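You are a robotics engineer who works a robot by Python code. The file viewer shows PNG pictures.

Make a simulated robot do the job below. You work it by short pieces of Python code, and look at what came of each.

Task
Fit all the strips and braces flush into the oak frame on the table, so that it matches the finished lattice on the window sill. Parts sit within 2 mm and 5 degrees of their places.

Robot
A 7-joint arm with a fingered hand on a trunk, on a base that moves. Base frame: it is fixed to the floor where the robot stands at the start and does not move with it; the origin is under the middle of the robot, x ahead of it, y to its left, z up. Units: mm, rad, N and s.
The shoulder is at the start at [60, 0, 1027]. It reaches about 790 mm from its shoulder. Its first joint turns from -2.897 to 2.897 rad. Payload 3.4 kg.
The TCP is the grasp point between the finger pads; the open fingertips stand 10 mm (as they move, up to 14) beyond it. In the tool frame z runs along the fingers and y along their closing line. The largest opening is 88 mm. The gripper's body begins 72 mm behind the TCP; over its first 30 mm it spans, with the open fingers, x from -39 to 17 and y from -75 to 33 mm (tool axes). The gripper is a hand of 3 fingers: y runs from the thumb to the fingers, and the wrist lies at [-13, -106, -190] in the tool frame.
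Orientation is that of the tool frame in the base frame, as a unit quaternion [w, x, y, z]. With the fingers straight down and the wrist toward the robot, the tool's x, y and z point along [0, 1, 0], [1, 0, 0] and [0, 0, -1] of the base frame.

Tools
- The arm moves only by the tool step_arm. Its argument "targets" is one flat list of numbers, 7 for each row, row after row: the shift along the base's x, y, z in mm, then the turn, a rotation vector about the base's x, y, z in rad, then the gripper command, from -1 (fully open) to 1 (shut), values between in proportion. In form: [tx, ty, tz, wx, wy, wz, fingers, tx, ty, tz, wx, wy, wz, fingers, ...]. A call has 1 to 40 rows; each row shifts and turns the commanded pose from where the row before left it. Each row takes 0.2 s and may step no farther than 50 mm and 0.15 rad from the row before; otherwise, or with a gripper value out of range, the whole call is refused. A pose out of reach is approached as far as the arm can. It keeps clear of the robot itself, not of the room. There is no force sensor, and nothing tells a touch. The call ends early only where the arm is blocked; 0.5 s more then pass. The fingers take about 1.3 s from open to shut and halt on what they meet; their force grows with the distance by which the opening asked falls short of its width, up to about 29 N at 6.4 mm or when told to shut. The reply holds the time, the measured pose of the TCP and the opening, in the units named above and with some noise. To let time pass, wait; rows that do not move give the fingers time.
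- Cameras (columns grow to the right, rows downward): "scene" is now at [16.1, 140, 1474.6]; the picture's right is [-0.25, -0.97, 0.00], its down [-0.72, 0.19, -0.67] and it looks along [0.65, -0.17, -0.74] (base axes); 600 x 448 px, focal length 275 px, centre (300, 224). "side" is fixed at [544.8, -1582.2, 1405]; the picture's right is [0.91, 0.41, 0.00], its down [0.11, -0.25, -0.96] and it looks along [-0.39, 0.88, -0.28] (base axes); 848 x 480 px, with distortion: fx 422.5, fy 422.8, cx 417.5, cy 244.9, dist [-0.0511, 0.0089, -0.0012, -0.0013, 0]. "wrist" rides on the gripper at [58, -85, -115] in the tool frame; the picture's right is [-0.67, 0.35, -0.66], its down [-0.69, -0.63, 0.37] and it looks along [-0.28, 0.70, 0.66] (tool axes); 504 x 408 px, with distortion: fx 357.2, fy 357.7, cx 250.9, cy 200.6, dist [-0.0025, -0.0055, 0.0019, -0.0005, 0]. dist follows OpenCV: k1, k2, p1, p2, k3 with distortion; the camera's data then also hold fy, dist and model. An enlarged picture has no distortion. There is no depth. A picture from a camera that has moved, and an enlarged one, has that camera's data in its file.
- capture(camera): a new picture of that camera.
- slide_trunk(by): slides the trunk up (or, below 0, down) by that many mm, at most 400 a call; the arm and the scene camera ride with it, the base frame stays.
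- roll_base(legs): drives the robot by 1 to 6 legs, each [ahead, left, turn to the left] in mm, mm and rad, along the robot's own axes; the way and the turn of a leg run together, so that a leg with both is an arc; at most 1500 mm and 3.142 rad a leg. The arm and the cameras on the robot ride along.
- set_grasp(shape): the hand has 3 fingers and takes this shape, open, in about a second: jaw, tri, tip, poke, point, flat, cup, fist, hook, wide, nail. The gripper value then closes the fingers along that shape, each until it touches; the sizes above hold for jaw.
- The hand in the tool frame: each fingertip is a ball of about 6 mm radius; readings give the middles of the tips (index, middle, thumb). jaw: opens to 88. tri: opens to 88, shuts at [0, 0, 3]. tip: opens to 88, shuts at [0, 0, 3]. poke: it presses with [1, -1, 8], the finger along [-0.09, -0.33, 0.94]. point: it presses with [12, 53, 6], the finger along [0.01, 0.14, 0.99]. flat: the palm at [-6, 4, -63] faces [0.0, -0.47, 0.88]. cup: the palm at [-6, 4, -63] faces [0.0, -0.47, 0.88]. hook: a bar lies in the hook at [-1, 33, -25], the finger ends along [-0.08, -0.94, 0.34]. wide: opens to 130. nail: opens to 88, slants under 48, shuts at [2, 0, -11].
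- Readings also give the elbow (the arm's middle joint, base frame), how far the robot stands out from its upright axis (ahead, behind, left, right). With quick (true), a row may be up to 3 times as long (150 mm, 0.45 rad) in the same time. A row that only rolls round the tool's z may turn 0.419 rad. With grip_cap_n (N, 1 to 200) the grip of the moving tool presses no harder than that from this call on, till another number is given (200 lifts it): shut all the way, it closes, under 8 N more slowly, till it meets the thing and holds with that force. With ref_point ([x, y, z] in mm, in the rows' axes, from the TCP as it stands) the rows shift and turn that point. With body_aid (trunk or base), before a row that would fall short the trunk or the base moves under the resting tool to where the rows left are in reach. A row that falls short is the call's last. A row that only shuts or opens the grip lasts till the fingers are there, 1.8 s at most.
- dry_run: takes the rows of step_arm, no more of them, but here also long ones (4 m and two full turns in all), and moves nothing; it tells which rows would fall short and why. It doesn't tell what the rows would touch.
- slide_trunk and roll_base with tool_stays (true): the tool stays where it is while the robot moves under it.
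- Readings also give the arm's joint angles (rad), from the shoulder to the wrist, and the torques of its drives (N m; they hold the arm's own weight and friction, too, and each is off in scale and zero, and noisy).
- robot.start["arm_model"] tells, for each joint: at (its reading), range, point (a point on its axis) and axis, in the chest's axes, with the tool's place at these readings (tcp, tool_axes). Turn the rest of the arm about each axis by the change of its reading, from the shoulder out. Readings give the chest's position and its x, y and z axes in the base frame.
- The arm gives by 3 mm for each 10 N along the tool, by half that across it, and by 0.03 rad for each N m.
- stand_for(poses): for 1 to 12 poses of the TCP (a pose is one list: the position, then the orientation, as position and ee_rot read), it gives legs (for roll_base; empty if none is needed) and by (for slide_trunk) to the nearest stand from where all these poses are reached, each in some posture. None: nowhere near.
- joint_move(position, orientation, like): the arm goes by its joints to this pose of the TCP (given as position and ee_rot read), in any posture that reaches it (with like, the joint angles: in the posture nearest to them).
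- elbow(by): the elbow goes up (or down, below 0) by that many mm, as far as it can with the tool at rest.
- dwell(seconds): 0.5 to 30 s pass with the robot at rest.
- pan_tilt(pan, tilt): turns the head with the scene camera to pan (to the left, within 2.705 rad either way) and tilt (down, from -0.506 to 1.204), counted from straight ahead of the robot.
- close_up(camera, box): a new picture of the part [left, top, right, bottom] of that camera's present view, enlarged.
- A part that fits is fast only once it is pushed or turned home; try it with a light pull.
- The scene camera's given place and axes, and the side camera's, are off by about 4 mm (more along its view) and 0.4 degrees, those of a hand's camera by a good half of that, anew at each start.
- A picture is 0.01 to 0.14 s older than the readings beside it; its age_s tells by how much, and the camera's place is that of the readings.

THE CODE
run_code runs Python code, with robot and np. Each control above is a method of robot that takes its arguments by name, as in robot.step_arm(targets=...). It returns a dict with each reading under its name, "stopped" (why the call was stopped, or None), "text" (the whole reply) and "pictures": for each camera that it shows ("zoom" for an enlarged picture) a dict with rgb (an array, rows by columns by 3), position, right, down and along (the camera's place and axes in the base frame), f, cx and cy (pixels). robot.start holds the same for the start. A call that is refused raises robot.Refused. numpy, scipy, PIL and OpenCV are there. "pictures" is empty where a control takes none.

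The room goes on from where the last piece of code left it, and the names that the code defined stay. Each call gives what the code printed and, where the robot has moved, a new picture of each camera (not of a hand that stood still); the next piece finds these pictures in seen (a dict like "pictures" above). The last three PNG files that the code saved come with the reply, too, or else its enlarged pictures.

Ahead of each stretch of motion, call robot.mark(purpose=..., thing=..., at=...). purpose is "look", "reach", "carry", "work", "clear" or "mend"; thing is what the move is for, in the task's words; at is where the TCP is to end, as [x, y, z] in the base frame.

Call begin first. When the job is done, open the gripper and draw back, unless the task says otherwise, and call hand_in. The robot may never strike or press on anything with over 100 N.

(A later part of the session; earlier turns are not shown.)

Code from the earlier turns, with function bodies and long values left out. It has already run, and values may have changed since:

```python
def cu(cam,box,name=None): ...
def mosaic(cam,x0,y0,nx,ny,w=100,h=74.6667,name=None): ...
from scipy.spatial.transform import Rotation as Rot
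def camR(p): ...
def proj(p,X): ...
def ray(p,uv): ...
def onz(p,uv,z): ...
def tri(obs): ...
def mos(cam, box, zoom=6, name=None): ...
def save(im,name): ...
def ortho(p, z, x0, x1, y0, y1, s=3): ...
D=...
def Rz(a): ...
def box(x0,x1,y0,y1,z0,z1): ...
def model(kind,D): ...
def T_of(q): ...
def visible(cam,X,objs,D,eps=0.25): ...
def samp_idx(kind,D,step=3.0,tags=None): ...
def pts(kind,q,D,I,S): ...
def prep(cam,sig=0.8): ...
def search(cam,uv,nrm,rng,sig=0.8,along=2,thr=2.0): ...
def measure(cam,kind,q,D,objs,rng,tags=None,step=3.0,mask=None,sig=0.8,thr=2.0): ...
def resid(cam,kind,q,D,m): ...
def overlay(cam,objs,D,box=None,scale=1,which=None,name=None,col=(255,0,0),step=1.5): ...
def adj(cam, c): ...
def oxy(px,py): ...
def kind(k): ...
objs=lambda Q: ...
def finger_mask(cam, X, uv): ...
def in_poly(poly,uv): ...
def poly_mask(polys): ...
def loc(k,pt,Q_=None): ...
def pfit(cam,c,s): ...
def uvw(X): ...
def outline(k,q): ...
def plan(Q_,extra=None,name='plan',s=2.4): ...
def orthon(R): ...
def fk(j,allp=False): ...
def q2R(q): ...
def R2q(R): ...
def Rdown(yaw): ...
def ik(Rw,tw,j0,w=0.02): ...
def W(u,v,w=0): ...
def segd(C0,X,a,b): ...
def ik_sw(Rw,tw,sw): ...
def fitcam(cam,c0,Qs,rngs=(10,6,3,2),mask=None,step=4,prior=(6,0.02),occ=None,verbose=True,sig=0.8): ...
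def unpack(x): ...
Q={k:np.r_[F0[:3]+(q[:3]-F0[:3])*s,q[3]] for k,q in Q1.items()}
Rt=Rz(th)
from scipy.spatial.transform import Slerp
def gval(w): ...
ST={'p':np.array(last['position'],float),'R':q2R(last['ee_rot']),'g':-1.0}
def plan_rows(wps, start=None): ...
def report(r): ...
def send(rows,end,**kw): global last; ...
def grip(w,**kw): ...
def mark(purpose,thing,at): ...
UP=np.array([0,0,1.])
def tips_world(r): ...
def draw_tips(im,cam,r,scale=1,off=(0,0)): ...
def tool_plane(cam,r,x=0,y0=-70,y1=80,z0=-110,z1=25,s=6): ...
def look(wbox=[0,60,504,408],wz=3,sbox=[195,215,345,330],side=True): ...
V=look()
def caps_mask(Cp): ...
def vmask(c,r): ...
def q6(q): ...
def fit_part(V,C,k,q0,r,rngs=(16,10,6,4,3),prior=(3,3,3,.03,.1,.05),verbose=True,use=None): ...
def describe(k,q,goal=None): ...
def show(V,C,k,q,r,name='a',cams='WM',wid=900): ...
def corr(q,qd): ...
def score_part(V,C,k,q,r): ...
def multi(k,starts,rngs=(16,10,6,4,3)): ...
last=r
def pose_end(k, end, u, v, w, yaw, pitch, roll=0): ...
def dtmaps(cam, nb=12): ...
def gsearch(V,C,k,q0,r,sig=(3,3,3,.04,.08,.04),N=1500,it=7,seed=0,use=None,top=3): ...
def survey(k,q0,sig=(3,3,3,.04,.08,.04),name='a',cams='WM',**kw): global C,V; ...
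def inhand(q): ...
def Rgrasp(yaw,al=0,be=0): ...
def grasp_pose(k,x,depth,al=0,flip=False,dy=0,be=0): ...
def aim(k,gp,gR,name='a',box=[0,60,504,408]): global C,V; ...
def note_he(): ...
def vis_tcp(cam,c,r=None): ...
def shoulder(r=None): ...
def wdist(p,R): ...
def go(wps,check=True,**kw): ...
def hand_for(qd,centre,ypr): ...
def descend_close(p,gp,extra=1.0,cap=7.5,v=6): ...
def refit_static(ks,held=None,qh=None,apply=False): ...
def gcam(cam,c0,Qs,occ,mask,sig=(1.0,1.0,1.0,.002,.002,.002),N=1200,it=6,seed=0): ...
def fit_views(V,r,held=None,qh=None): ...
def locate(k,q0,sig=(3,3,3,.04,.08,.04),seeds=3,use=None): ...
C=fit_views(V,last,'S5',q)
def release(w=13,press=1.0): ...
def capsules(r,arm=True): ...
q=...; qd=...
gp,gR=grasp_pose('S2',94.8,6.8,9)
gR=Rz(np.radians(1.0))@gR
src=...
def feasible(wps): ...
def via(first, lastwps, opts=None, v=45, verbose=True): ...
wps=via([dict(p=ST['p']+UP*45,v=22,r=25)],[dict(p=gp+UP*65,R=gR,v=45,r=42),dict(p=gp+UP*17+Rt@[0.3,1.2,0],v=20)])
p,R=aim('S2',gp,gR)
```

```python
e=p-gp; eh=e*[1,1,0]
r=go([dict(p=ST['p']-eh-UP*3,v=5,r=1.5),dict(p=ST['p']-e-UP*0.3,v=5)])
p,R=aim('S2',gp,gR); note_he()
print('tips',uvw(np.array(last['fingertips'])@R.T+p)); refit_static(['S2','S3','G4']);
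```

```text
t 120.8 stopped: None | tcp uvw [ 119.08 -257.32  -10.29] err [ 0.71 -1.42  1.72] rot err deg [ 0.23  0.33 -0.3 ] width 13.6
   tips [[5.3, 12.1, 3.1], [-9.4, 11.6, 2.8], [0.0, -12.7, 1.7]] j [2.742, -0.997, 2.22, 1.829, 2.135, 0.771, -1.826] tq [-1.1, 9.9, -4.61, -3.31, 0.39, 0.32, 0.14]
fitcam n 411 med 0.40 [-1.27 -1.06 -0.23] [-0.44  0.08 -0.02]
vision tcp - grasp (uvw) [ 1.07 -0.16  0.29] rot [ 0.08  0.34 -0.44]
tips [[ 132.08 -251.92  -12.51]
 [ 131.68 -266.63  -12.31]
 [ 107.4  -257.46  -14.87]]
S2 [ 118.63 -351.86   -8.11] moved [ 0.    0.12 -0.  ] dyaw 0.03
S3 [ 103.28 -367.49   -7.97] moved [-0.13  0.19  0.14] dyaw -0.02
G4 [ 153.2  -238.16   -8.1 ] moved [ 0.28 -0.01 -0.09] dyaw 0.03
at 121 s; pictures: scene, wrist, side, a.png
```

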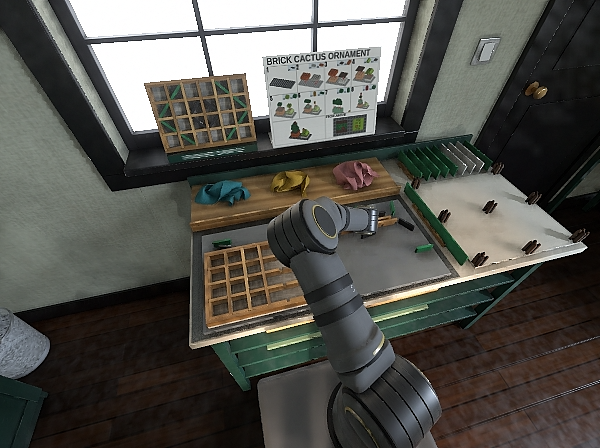

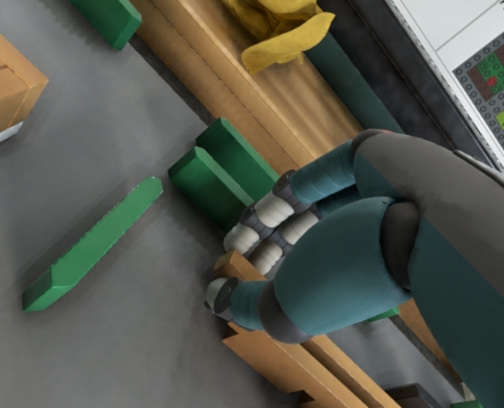

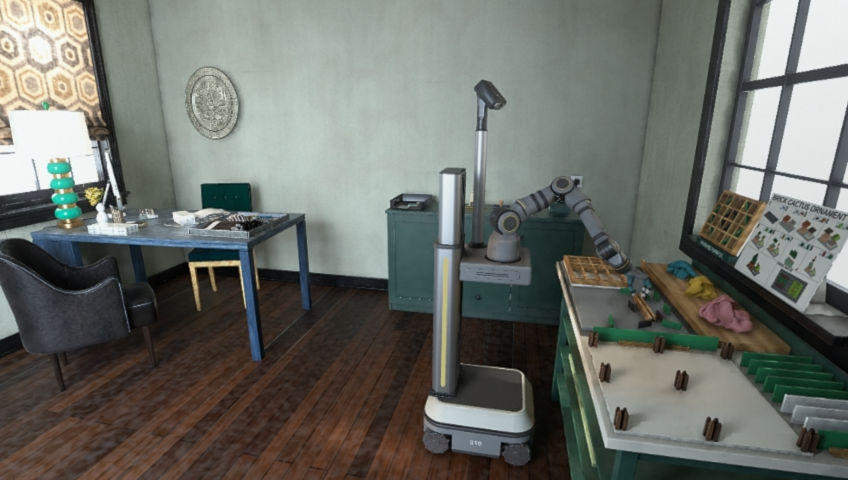

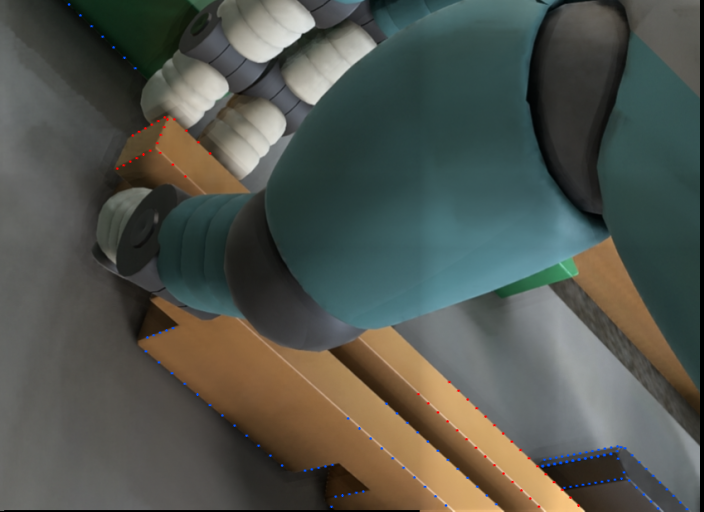

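```python
d=Rt@[-0.6,-0.7,-1.2]
r=send([[*d,0,0,0,ST['g']],[0,0,0,0,0,0,1.0]],dict(p=ST['p']+d,g=1.0),grip_cap_n=7.9)
mark('carry','short strip',W(95,-50,30))
Rp=Rot.from_rotvec(Rt@[-np.radians(6),0,0]).as_matrix()
r=go([dict(p=ST['p']+UP*4+Rt@[3,0,0],R=Rp@ST['R'],v=8)])
q0=q6(Q['S2']); q0[:3]+=UP*3+Rt@[3,0,0]
q=survey('S2',q0,sig=(5,2,3,.05,.1,.04),sbox=[300,205,460,300],cams='WS'); inhand(q); note_he(); refit_static(['S3','K2'],'S2',q);
```

```text
t 122.6 stopped: None | tcp uvw [ 118.95 -258.51  -11.09] err [ 1.17 -1.92  2.12] rot err deg [ 0.15  0.26 -0.4 ] width 5.0
   tips [[5.0, 7.1, 3.1], [-9.3, 8.5, 3.6], [0.9, -7.7, 1.6]] j [2.724, -1.025, 2.192, 1.829, 2.15, 0.796, -1.81] tq [-1.04, 9.76, -4.16, -2.89, 0.42, 0.23, 0.08]
t 124.0 stopped: None | tcp uvw [ 121.42 -258.39   -7.49] err [ 0.64 -1.8   1.72] rot err deg [ 0.26  0.1  -0.44] width 4.9
   tips [[5.0, 7.1, 3.1], [-9.1, 9.3, 4.1], [0.9, -7.7, 1.6]] j [2.588, -1.115, 2.063, 1.85, 2.208, 0.785, -1.785] tq [-1.02, 9.61, -5.6, -2.18, 0.43, 0.04, 0.09]
fitcam n 358 med 0.36 [-0.85  0.03 -0.51] [-0.21 -0.04  0.01]
part S2 {'W': (67, 0.2), 'M': (58, 0.11), 'S': (140, 0.17)}
S2 top centre [ 124.14 -352.07   -5.53] yaw,roll,pitch deg [ 2.87 -3.05 -1.03] bottom ends [ 120.14 -249.34  -25.18] [ 130.39 -453.91  -28.84]
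in hand: centre [-93.47   0.69   6.56] yaw,pitch,roll [ 1.19 -7.02  5.42]
S3 [ 103.39 -367.64   -8.1 ] moved [-0.03  0.03  0.01] dyaw -0.01
K2 [ 145.02 -421.89   -8.1 ] moved [ 0.09  0.05 -0.09] dyaw -0.17
at 124 s; pictures: scene, wrist, side, a.png
```

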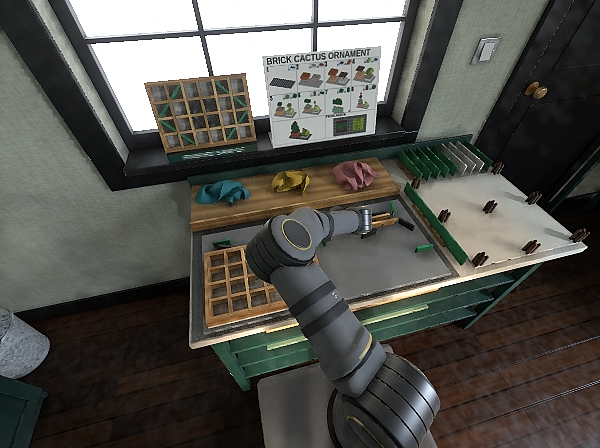

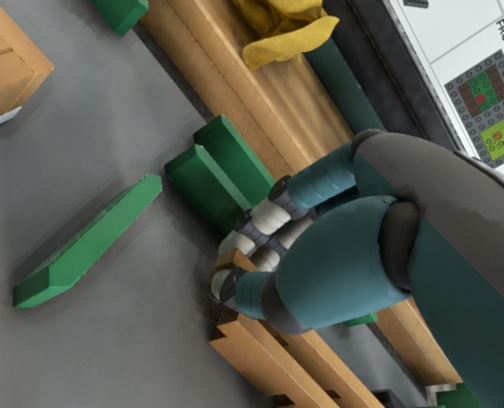

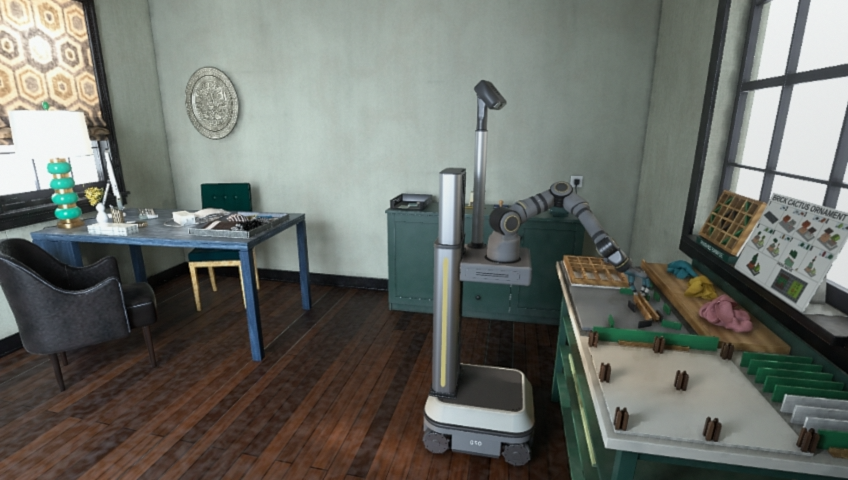

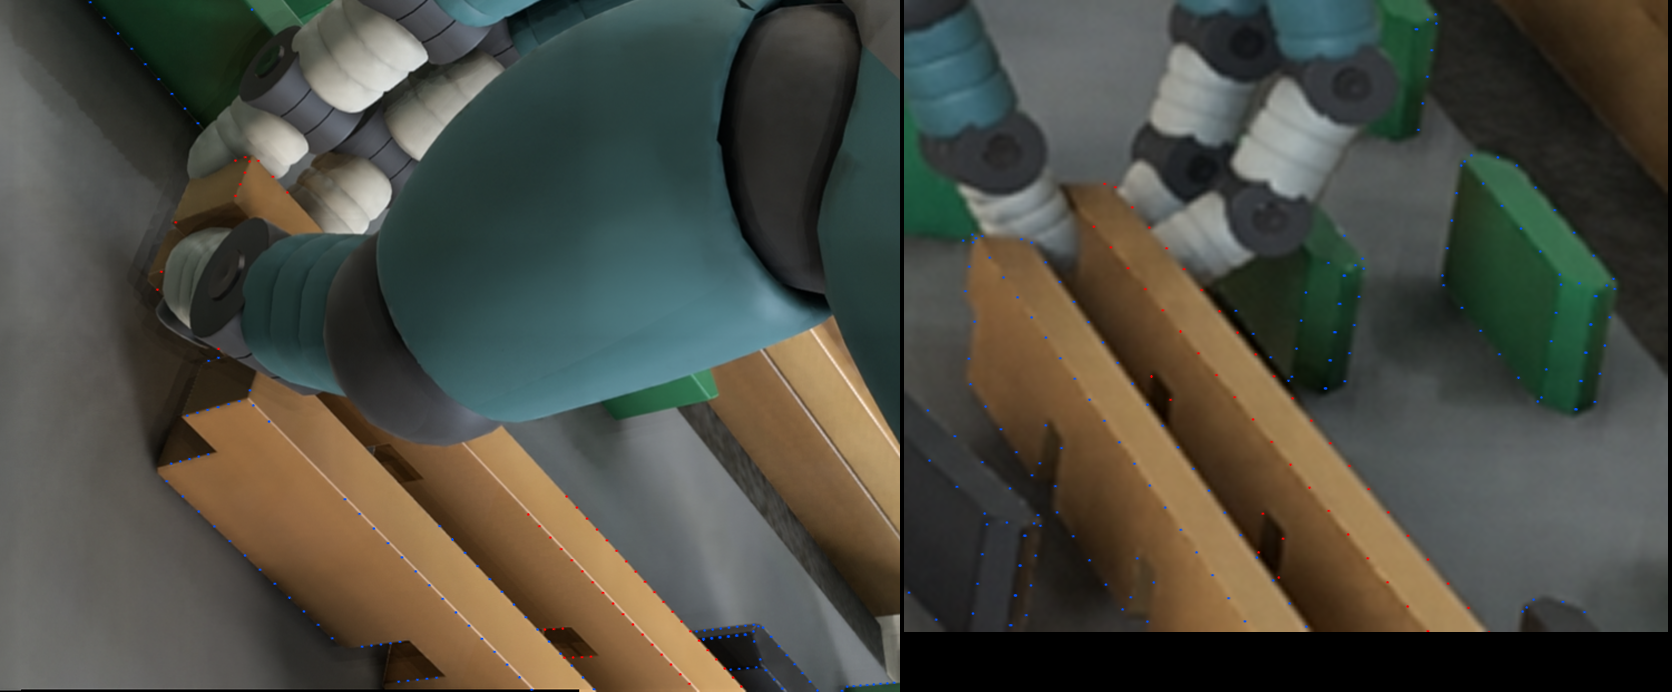

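```python
Rp=Rz(np.radians(-0.7))@Rot.from_rotvec(Rt@[-np.radians(2),0,0]).as_matrix()
r=go([dict(p=ST['p']+UP*52,R=Rp@ST['R'],v=16)])
q0=q.copy(); q0[:3]+=UP*53; q0[5]=0
q=survey('S2',q0,sig=(6,2,6,.06,.1,.06),sbox=[300,205,460,300],cams='W'); inhand(q); note_he(); refit_static(['S3','K2','G4'],'S2',q);
```

```text
t 125.6 stopped: None | tcp uvw [ 120.85 -259.2    43.51] err [ 0.08 -2.6   0.72] rot err deg [ 0.    0.1  -0.06] width 4.9
   tips [[5.0, 7.3, 2.7], [-8.7, 7.8, 3.2], [0.9, -7.7, 1.6]] j [2.508, -1.012, 1.957, 1.876, 2.039, 0.75, -1.679] tq [-1.08, 9.71, -5.63, -3.06, 0.31, -0.01, 0.1]
fitcam n 462 med 0.30 [-0.36 -0.6  -0.07] [-0.38 -0.2  -0.01]
part S2 {'W': (78, 0.48), 'M': (34, 0.07), 'S': (282, 0.22)}
S2 top centre [ 121.78 -353.11   46.46] yaw,roll,pitch deg [ 0.62 -2.52 -0.82] bottom ends [ 121.61 -250.38   26.43] [ 123.84 -455.21   23.51]
in hand: centre [-93.68  -2.29  10.16] yaw,pitch,roll [-0.96 -8.86  6.23]
S3 [ 103.49 -367.8    -8.24] moved [ 0.07 -0.12 -0.13] dyaw 0.01
K2 [ 145.09 -422.09   -8.03] moved [ 0.16 -0.15 -0.03] dyaw -0.10
G4 [ 153.14 -238.2    -8.21] moved [ 0.22 -0.05 -0.21] dyaw -0.29
at 126 s; pictures: scene, wrist, side, a.png
```

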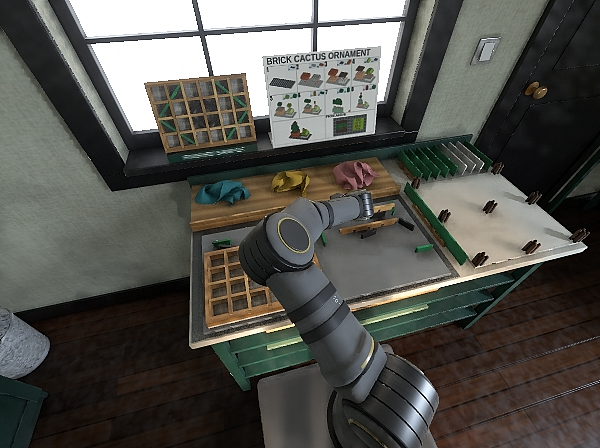

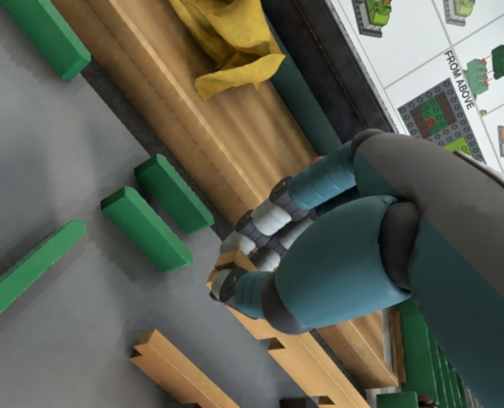

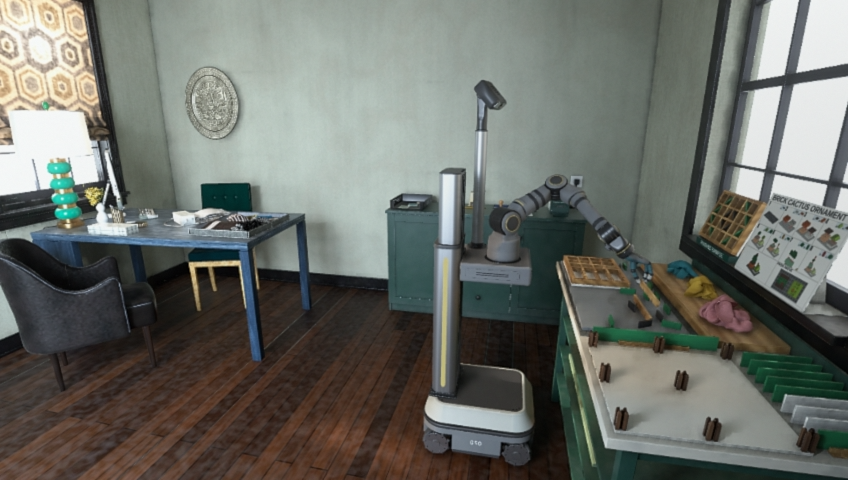

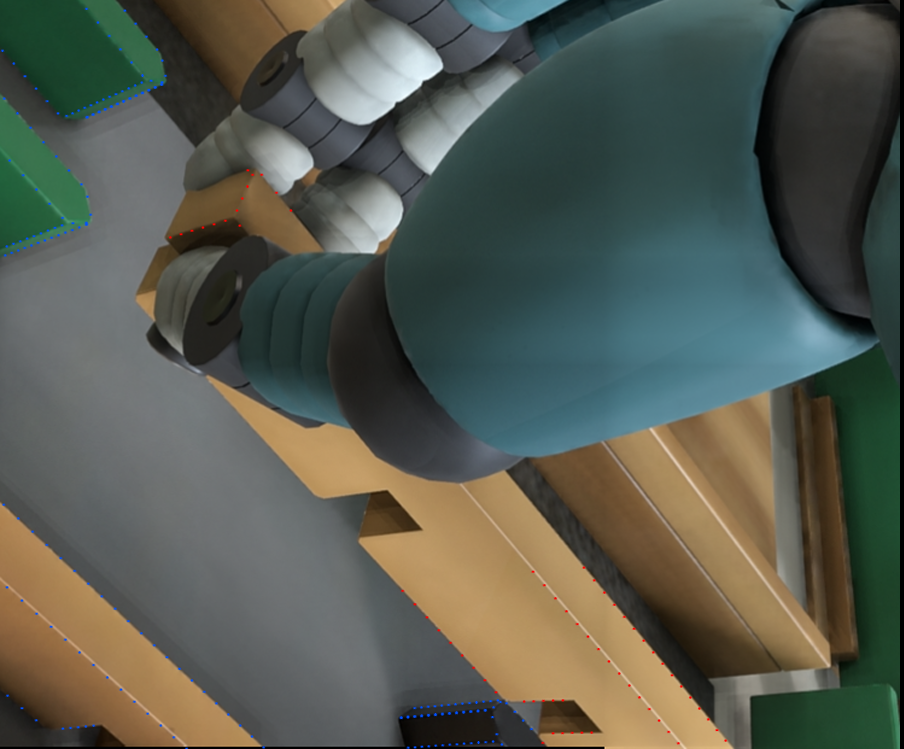

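```python
qd=pose_end('S2',-1,-102.4,-52,14,-89,1.2)
c=corr(q,qd)
wps=via([dict(p=ST['p']+UP*3+Rt@[0,15,0],v=30,r=10)],[dict(p=c['p']+UP*16,R=c['R'],v=36,r=16),dict(p=c['p'],v=12)],v=36,opts=[(f,al,0) for al in(0,-6,-12) for f in(0.5,0.7,0.3)])
r=go(wps)
q=survey('S2',pose_end('S2',-1,-102.4,-50,8,-90,-0.5),sig=(3,7,6,.07,.08,.06)); inhand(q); note_he()
```

```text
via 0.5 0 0
t 129.8 stopped: None | tcp uvw [ 99.5  -49.23  27.51] err [ 2.73 -0.88  1.2 ] rot err deg [ 0.32 -0.02 -0.17] width 4.9
   tips [[5.0, 7.3, 2.7], [-8.7, 7.8, 3.2], [0.9, -7.7, 1.6]] j [2.335, -1.4, 1.991, 0.838, 0.412, 1.583, 1.604] tq [-1.02, 13.81, -4.45, -2.12, -0.43, 0.14, 0.06]
fitcam n 900 med 0.41 [0.59 1.6  1.56] [-0.08 -0.22  0.04]
part S2 {'W': (98, 0.61), 'M': (197, 0.26), 'S': (263, 0.35)}
S2 top centre [  3.58 -48.96  21.49] yaw,roll,pitch deg [-88.78  -0.6   -5.39] bottom ends [107.57 -46.98   9.7 ] [-96.35 -51.3   -9.56]
in hand: centre [-91.65  -3.58  20.66] yaw,pitch,roll [ -1.54 -15.26   5.72]
at 130 s; pictures: scene, wrist, side, a.png
```

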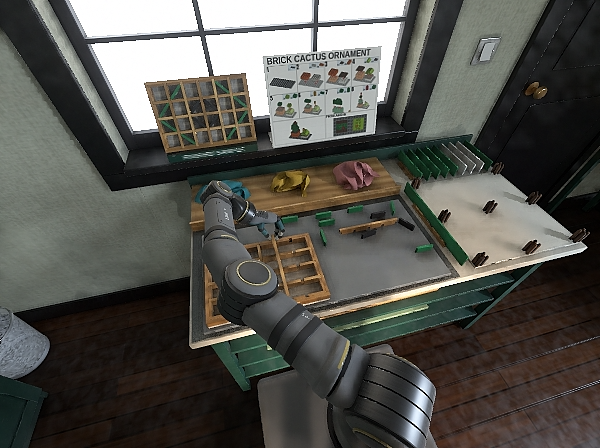

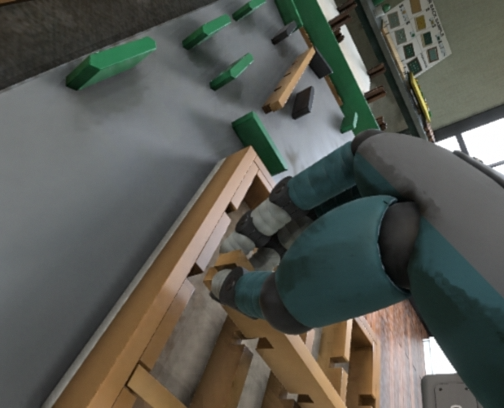

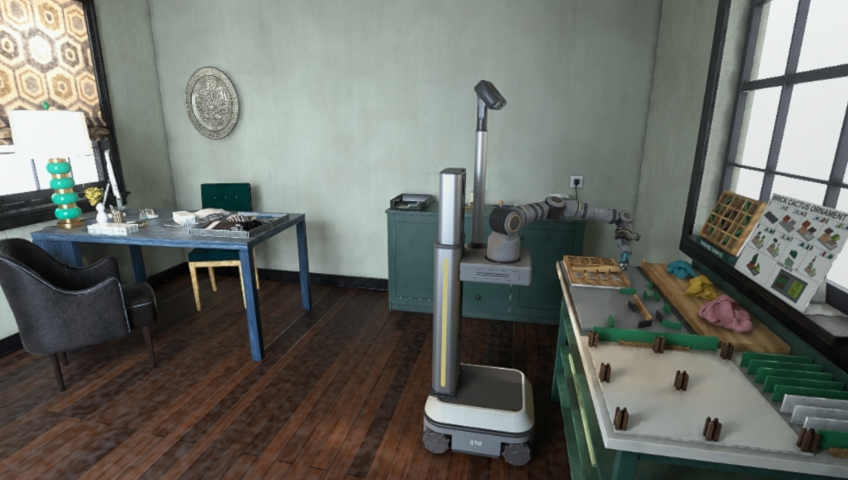

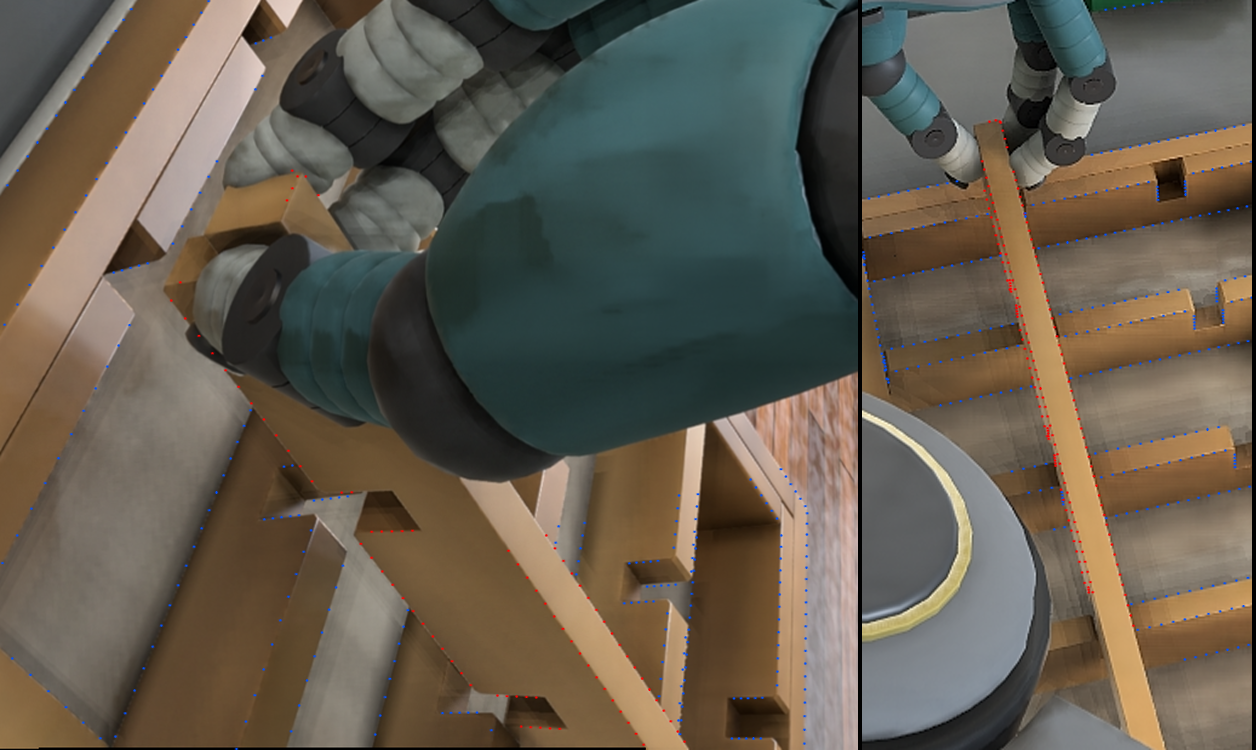

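```python
qa=pose_end('S2',-1,-102.0,-49.8,-7,-90,-3.0)
r=go([dict(**corr(q,qa),v=6)])
q=survey('S2',qa,sig=(2,3,3,.03,.05,.03),cams='M'); inhand(q); note_he()
```

```text
t 131.1 stopped: None | tcp uvw [ 93.91 -51.69  22.81] err [ 1.45 -0.57  2.05] rot err deg [ 0.31 -0.11 -0.09] width 4.9
   tips [[5.0, 7.3, 2.7], [-8.7, 7.8, 3.2], [1.7, -7.7, 1.6]] j [2.36, -1.41, 2.004, 0.815, 0.421, 1.62, 1.592] tq [-0.28, 12.9, -3.84, -2.24, -0.38, 0.56, 0.08]
fitcam n 734 med 0.45 [1.39 1.23 2.43] [-0.12 -0.21  0.04]
part S2 {'W': (97, 0.65), 'M': (161, 0.2), 'S': (244, 0.29)}
S2 top centre [ -1.67 -49.99  16.38] yaw,roll,pitch deg [-89.96  -0.68  -5.85] bottom ends [102.43 -50.18   5.43] [-101.37  -50.3   -15.47]
in hand: centre [-90.04  -4.26  24.88] yaw,pitch,roll [ -1.88 -18.06   5.19]
at 131 s; pictures: scene, wrist, side, a.png
```

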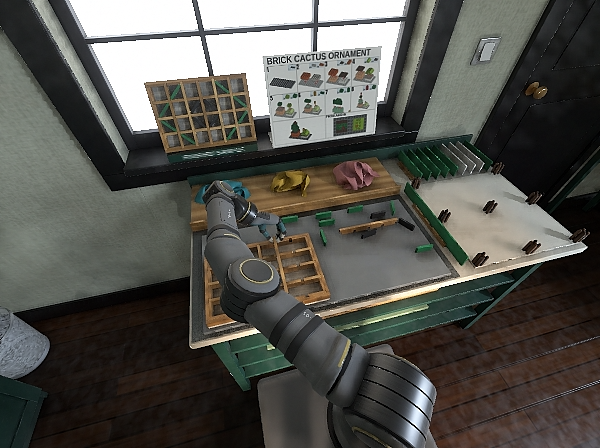

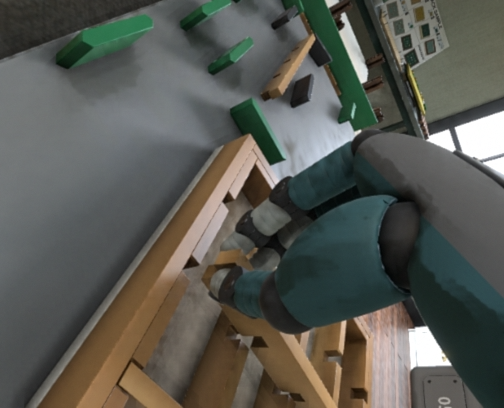

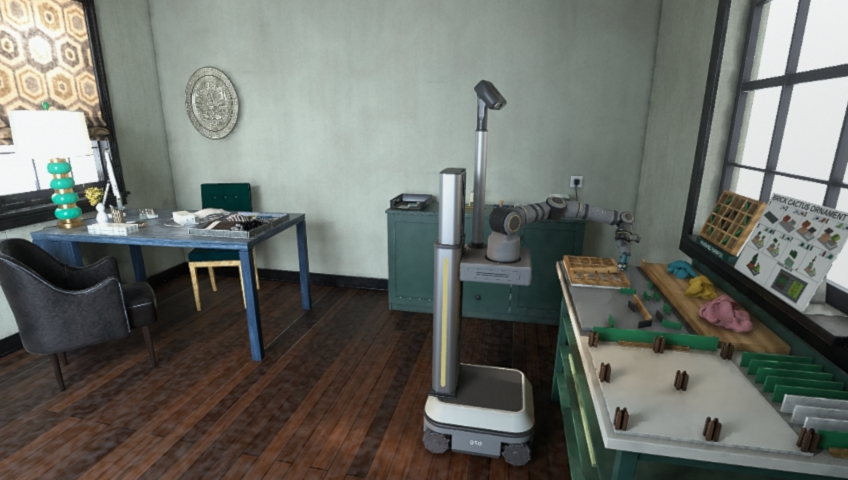

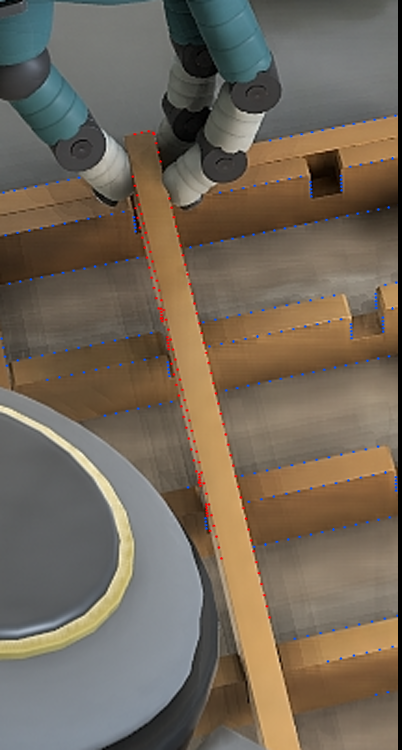

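```python
def tips_after(c):
    p,R=vis_tcp(V['W'],C['W']); A=c['R']@ST['R'].T
    T=np.array(last['fingertips'])@R.T+p
    return uvw((T-p)@A.T+p+c['p']-ST['p'])
qd=pose_end('S2',1,102.55,-49.9,-8.3,-90,-2.4); c=corr(q,qd); print(tips_after(c))
lift=max(0,7.0-tips_after(c)[:,2].min()); c['p']=c['p']+UP*lift; print(lift)
r=go([dict(**c,v=3)])
q=survey('S2',qd,sig=(1.5,1.5,3,.02,.04,.03),cams='MS'); p,R=vis_tcp(V['W'],C['W']); print(uvw(np.array(last['fingertips'])@R.T+p))
```

```text
[[ 96.99 -59.11   5.3 ]
 [ 83.68 -59.72   8.58]
 [ 93.69 -44.09   6.03]]
1.703720761960426
t 133.0 stopped: None | tcp uvw [ 94.93 -50.67  11.81] err [1.41 0.36 2.52] rot err deg [-0.17 -0.1  -0.14] width 4.9
   tips [[5.0, 7.3, 2.7], [-8.7, 7.8, 3.2], [-0.3, -7.9, 2.2]] j [2.438, -1.459, 2.025, 0.681, 0.431, 1.695, 1.583] tq [-1.02, 12.26, -2.28, -1.72, 0.03, 1.05, -0.05]
fitcam n 592 med 0.48 [0.42 2.35 2.04] [ 0.   -0.08  0.  ]
part S2 {'W': (77, 0.31), 'M': (81, 0.32), 'S': (218, 0.3)}
S2 top centre [ -1.13 -50.49  10.57] yaw,roll,pitch deg [-90.15   0.27  -2.64] bottom ends [102.19 -50.65  -6.2 ] [-102.46  -50.13  -15.63]
[[ 96.41 -59.86   7.43]
 [ 83.1  -60.47  10.69]
 [ 91.   -44.7    8.02]]
at 133 s; pictures: scene, wrist, side, a.png
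```

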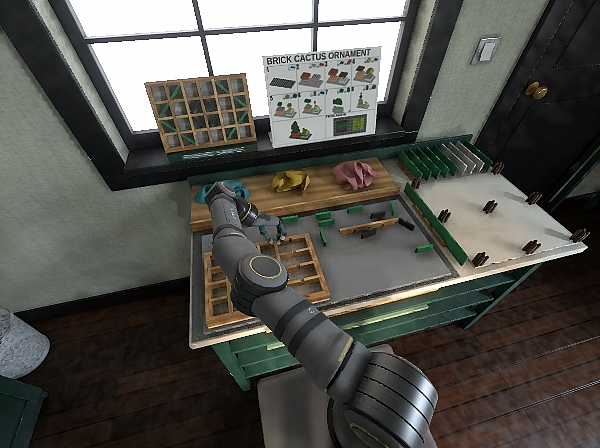

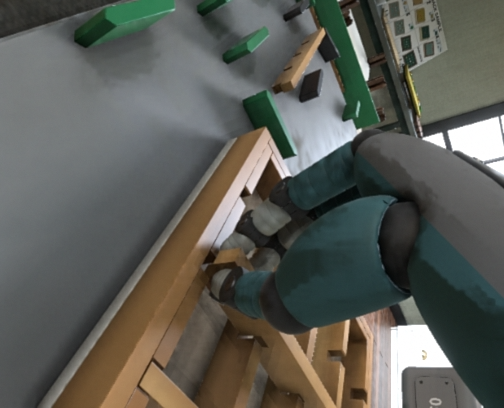

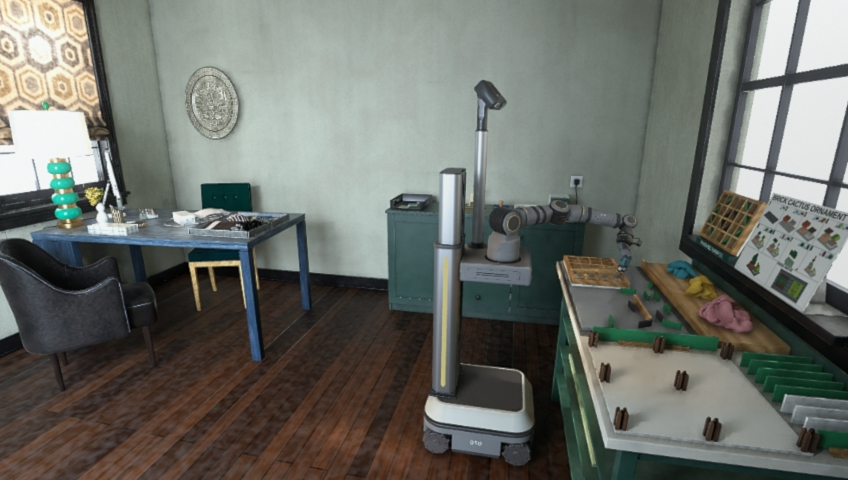

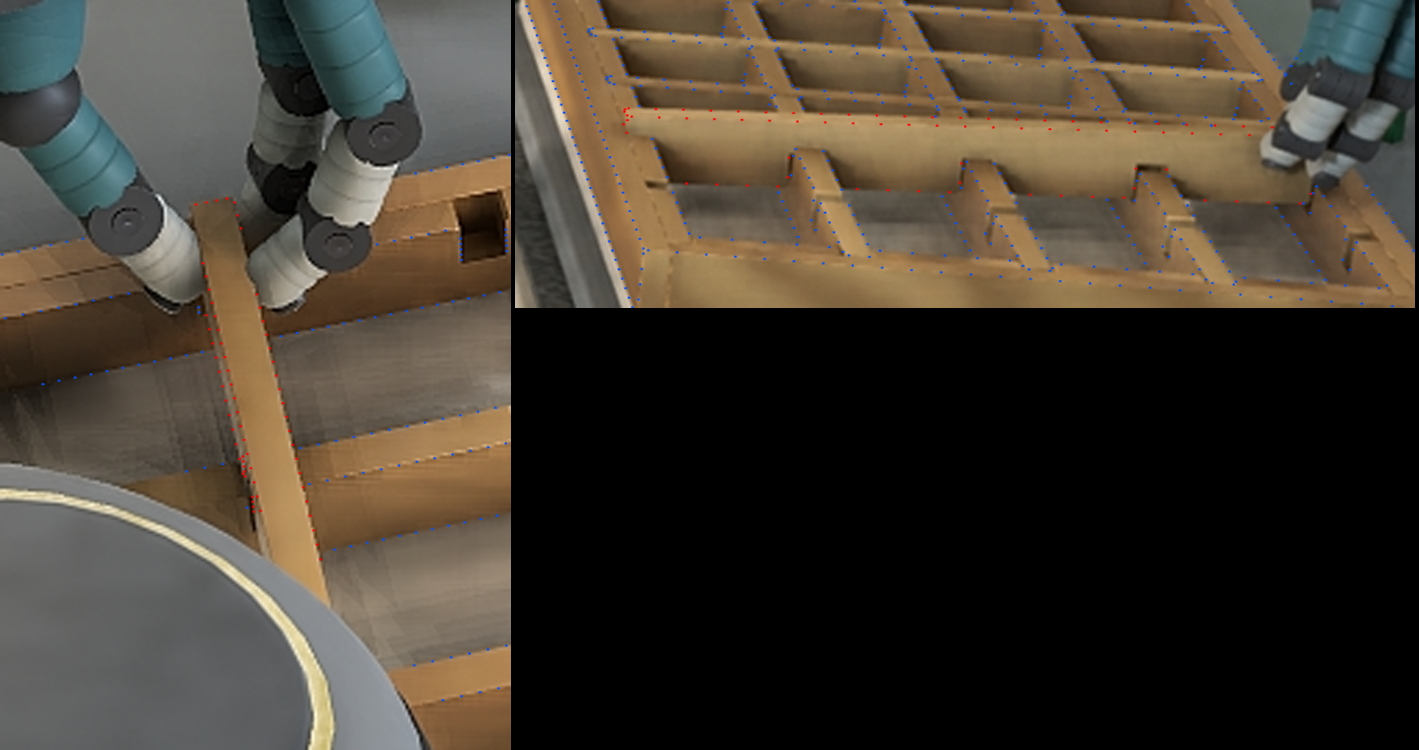

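```python
d=Rt@[0.8,0.8,0]; g=gval(13)
r=send([[*d,0,0,0,1.0],[0,0,0,0,0,0,1.0],[0,0,0,0,0,0,g]],dict(p=ST['p']+d,g=g))
q=survey('S2',pose_end('S2',1,102.45,-49.9,-16,-90,-0.7),sig=(1,1,5,.01,.04,.03),cams='MS'); p,R=vis_tcp(V['W'],C['W']); print(uvw(np.array(last['fingertips'])@R.T+p))
```

```text
t 134.6 stopped: None | tcp uvw [ 94.97 -50.47  11.01] err [ 0.64 -0.24  1.72] rot err deg [ 0.07 -0.11 -0.05] width 12.1
   tips [[5.6, 10.9, 3.3], [-8.9, 12.6, 2.9], [-0.5, -12.0, 1.9]] j [2.445, -1.464, 2.026, 0.665, 0.433, 1.702, 1.585] tq [-0.63, 13.18, -3.18, -1.39, -0.34, 0.09, 0.03]
fitcam n 574 med 0.47 [0.55 1.51 3.87] [-0.   -0.03 -0.01]
part S2 {'W': (67, 0.25), 'M': (66, 0.29), 'S': (211, 0.3)}
S2 top centre [  0.33 -50.35  -0.24] yaw,roll,pitch deg [-89.92   0.4    0.12] bottom ends [102.72 -50.07 -21.97] [-102.14  -50.34  -21.55]
[[ 96.74 -61.93   6.38]
 [ 82.95 -63.66  10.85]
 [ 90.58 -39.03   7.42]]
at 135 s; pictures: scene, wrist, side, a.png
```

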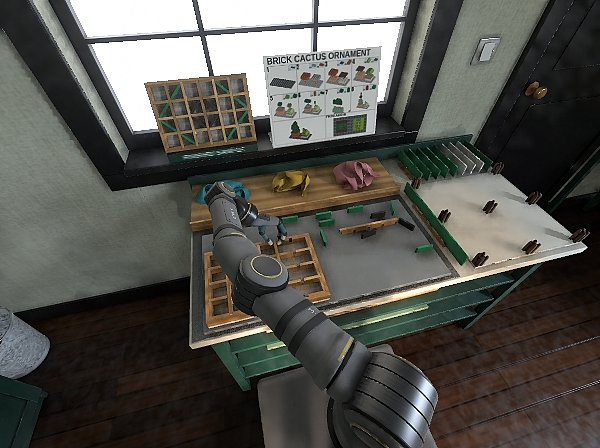

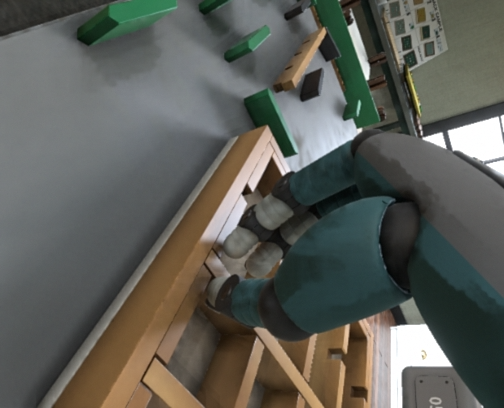

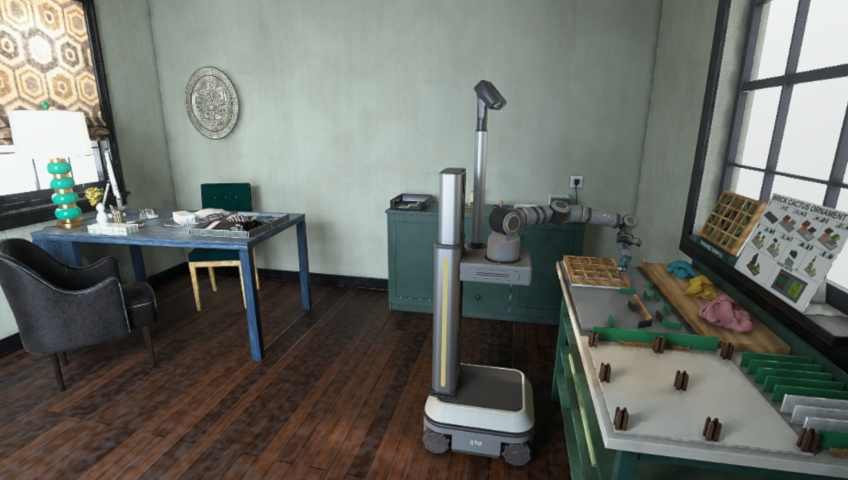

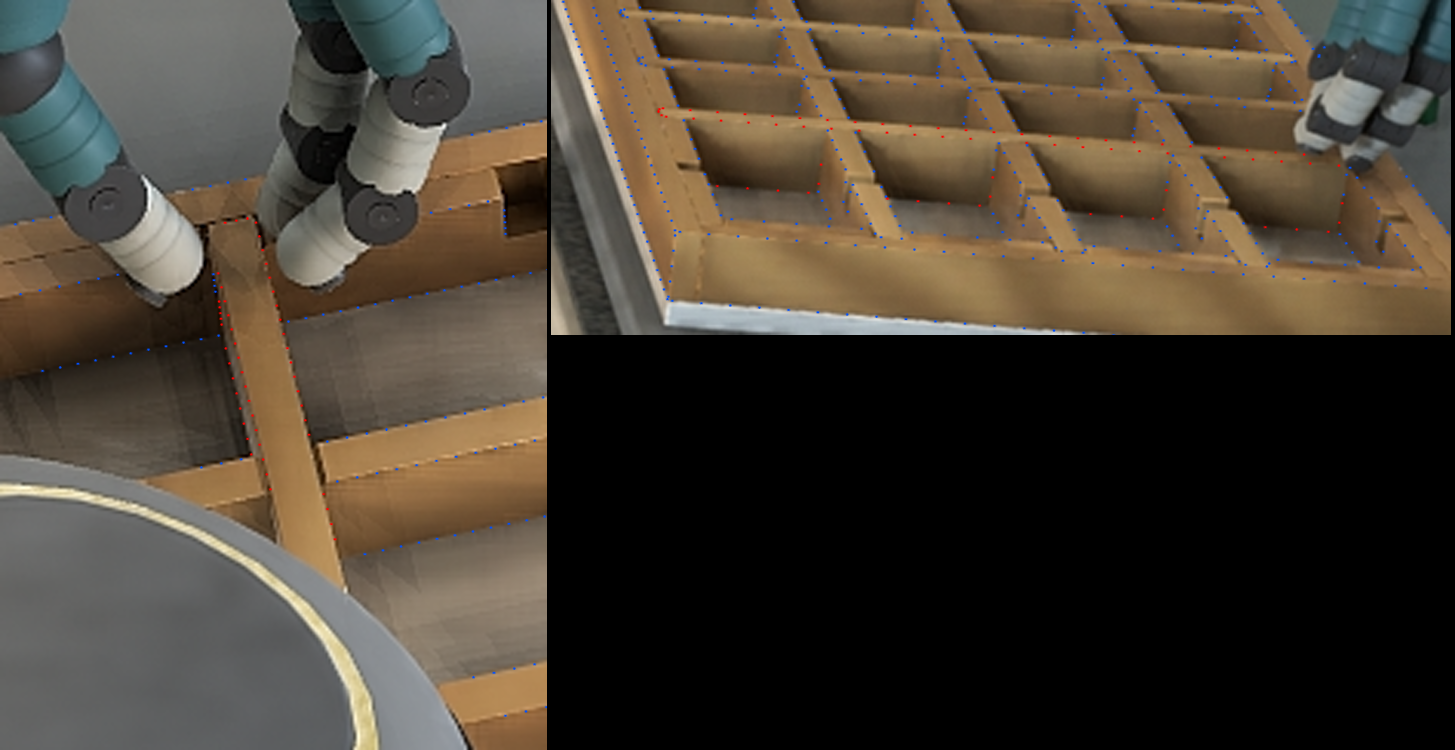

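```python
Q['S2']=np.r_[W(0.2,-50.2,-0.15),Q['F'][3]-np.pi/2]
gp,gR=grasp_pose('S3',24,7,4)
mark('reach','short strip',gp)
wps=via([dict(p=ST['p']+UP*35,v=22,r=22)],[dict(p=gp+UP*65,R=gR,v=45,r=42),dict(p=gp+UP*18+Rt@[0.3,1.2,0],v=20)])
r=go(wps)
p,R=aim('S3',gp,gR); note_he()
```

```text
via 0.5 -12 0
t 138.7 stopped: None | tcp uvw [ 103.47 -342.2     6.51] err [-0.53  0.27  0.28] rot err deg [ 0.13  0.24 -0.22] width 12.2
   tips [[4.7, 13.5, 4.0], [-8.9, 13.0, 4.0], [0.0, -13.0, 2.4]] j [2.869, -1.164, 2.004, 1.663, 1.967, 1.012, -1.599] tq [-0.68, 10.31, -5.0, -2.21, 0.43, 0.04, 0.05]
fitcam n 514 med 0.43 [-0.95 -0.72  1.  ] [-0.19 -0.07  0.07]
vision tcp - grasp (uvw) [ 0.61  0.36 18.37] rot [ 0.27  0.35 -0.1 ]
at 139 s; pictures: scene, wrist, side, a.png
```

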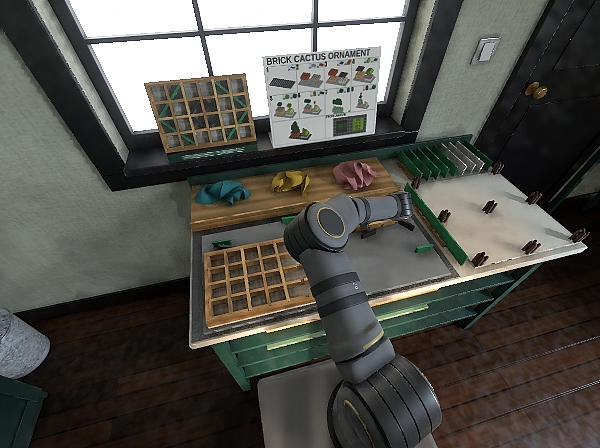

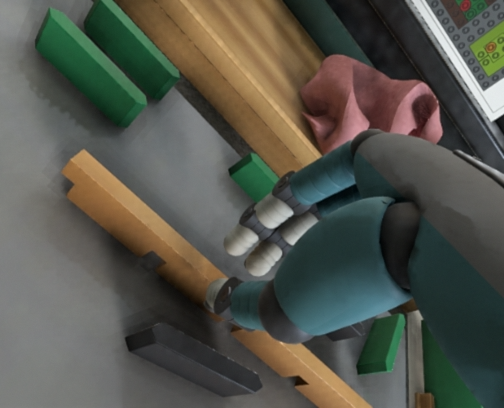

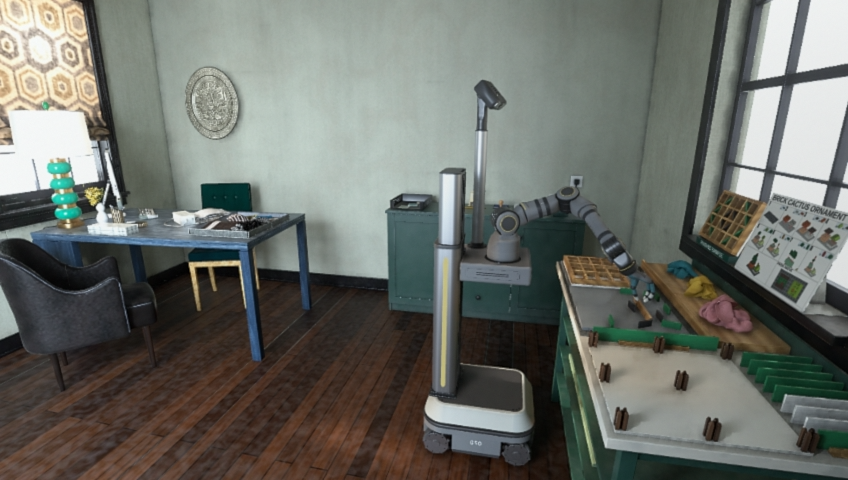

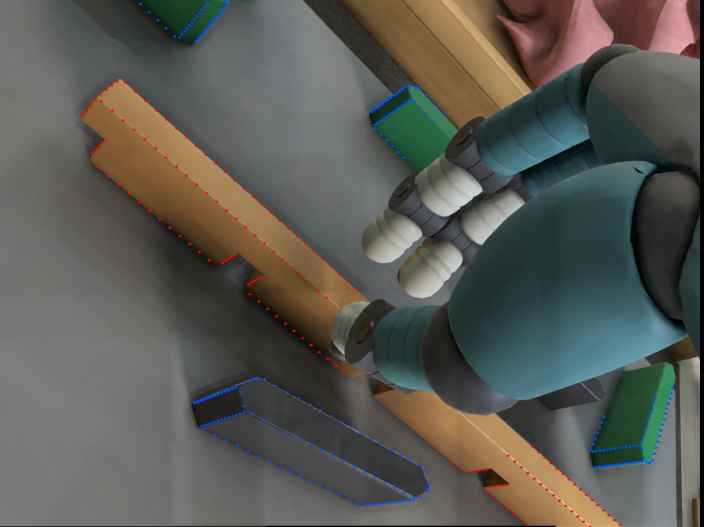

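```python
r=descend_close(p,gp,extra=0.5,cap=7.9)
assert 0.3<r['width']<7
qd=pose_end('S3',-1,-102.4,-100,9,-90,-0.5)
c=hand_for(qd,(-24.3,-1.2,-3.5),(-1,-3.2,2.7))
mark('carry','short strip',c['p'])
wps=via([dict(p=ST['p']+UP*62+Rt@[0,4,0],v=14,r=24)],[dict(p=c['p']+UP*20,R=c['R'],v=40,r=18),dict(p=c['p'],v=12)],v=40,opts=[(f,al,0) for al in(0,-6,-12) for f in(0.5,0.7,0.3)])
r=go(wps)
q=survey('S3',qd,sig=(3,4,4,.06,.08,.05),cams='M'); inhand(q); note_he()
```

```text
t 140.9 stopped: None | tcp uvw [ 102.59 -343.05  -12.39] err [-0.8  -0.21  0.26] rot err deg [ 0.22  0.31 -0.22] width 3.7
   tips [[4.5, 7.4, 4.5], [-10.5, 7.1, 2.6], [-0.5, -8.9, 2.1]] j [2.868, -1.237, 1.998, 1.656, 2.042, 1.03, -1.616] tq [-0.53, 10.92, -5.39, -2.23, 0.41, 0.15, 0.1]
via 0.5 0 0
t 145.6 stopped: None | tcp uvw [  22.72 -102.71   26.61] err [-1.24 -1.71 -0.2 ] rot err deg [ 0.04 -0.17 -0.18] width 2.1
   tips [[5.3, 6.1, 3.9], [-8.6, 8.3, 4.4], [0.3, -10.0, 2.3]] j [1.911, -1.306, 1.789, 1.672, 0.611, 1.178, 1.396] tq [-0.25, 10.1, -5.78, -1.69, -0.51, -0.06, 0.16]
fitcam n 573 med 0.57 [3.03 1.92 1.5 ] [ 0.   -0.14  0.17]
part S3 {'W': (175, 0.62), 'M': (217, 0.3), 'S': (263, 0.31)}
S3 top centre [  -2.07 -101.06   32.71] yaw,roll,pitch deg [-88.89   1.21   1.14] bottom ends [ 99.89 -98.63   9.16] [-104.9  -102.61   13.24]
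in hand: centre [-23.64  -2.58  -5.57] yaw,pitch,roll [ 0.39 -1.36  3.87]
at 146 s; pictures: scene, wrist, side, a.png
```

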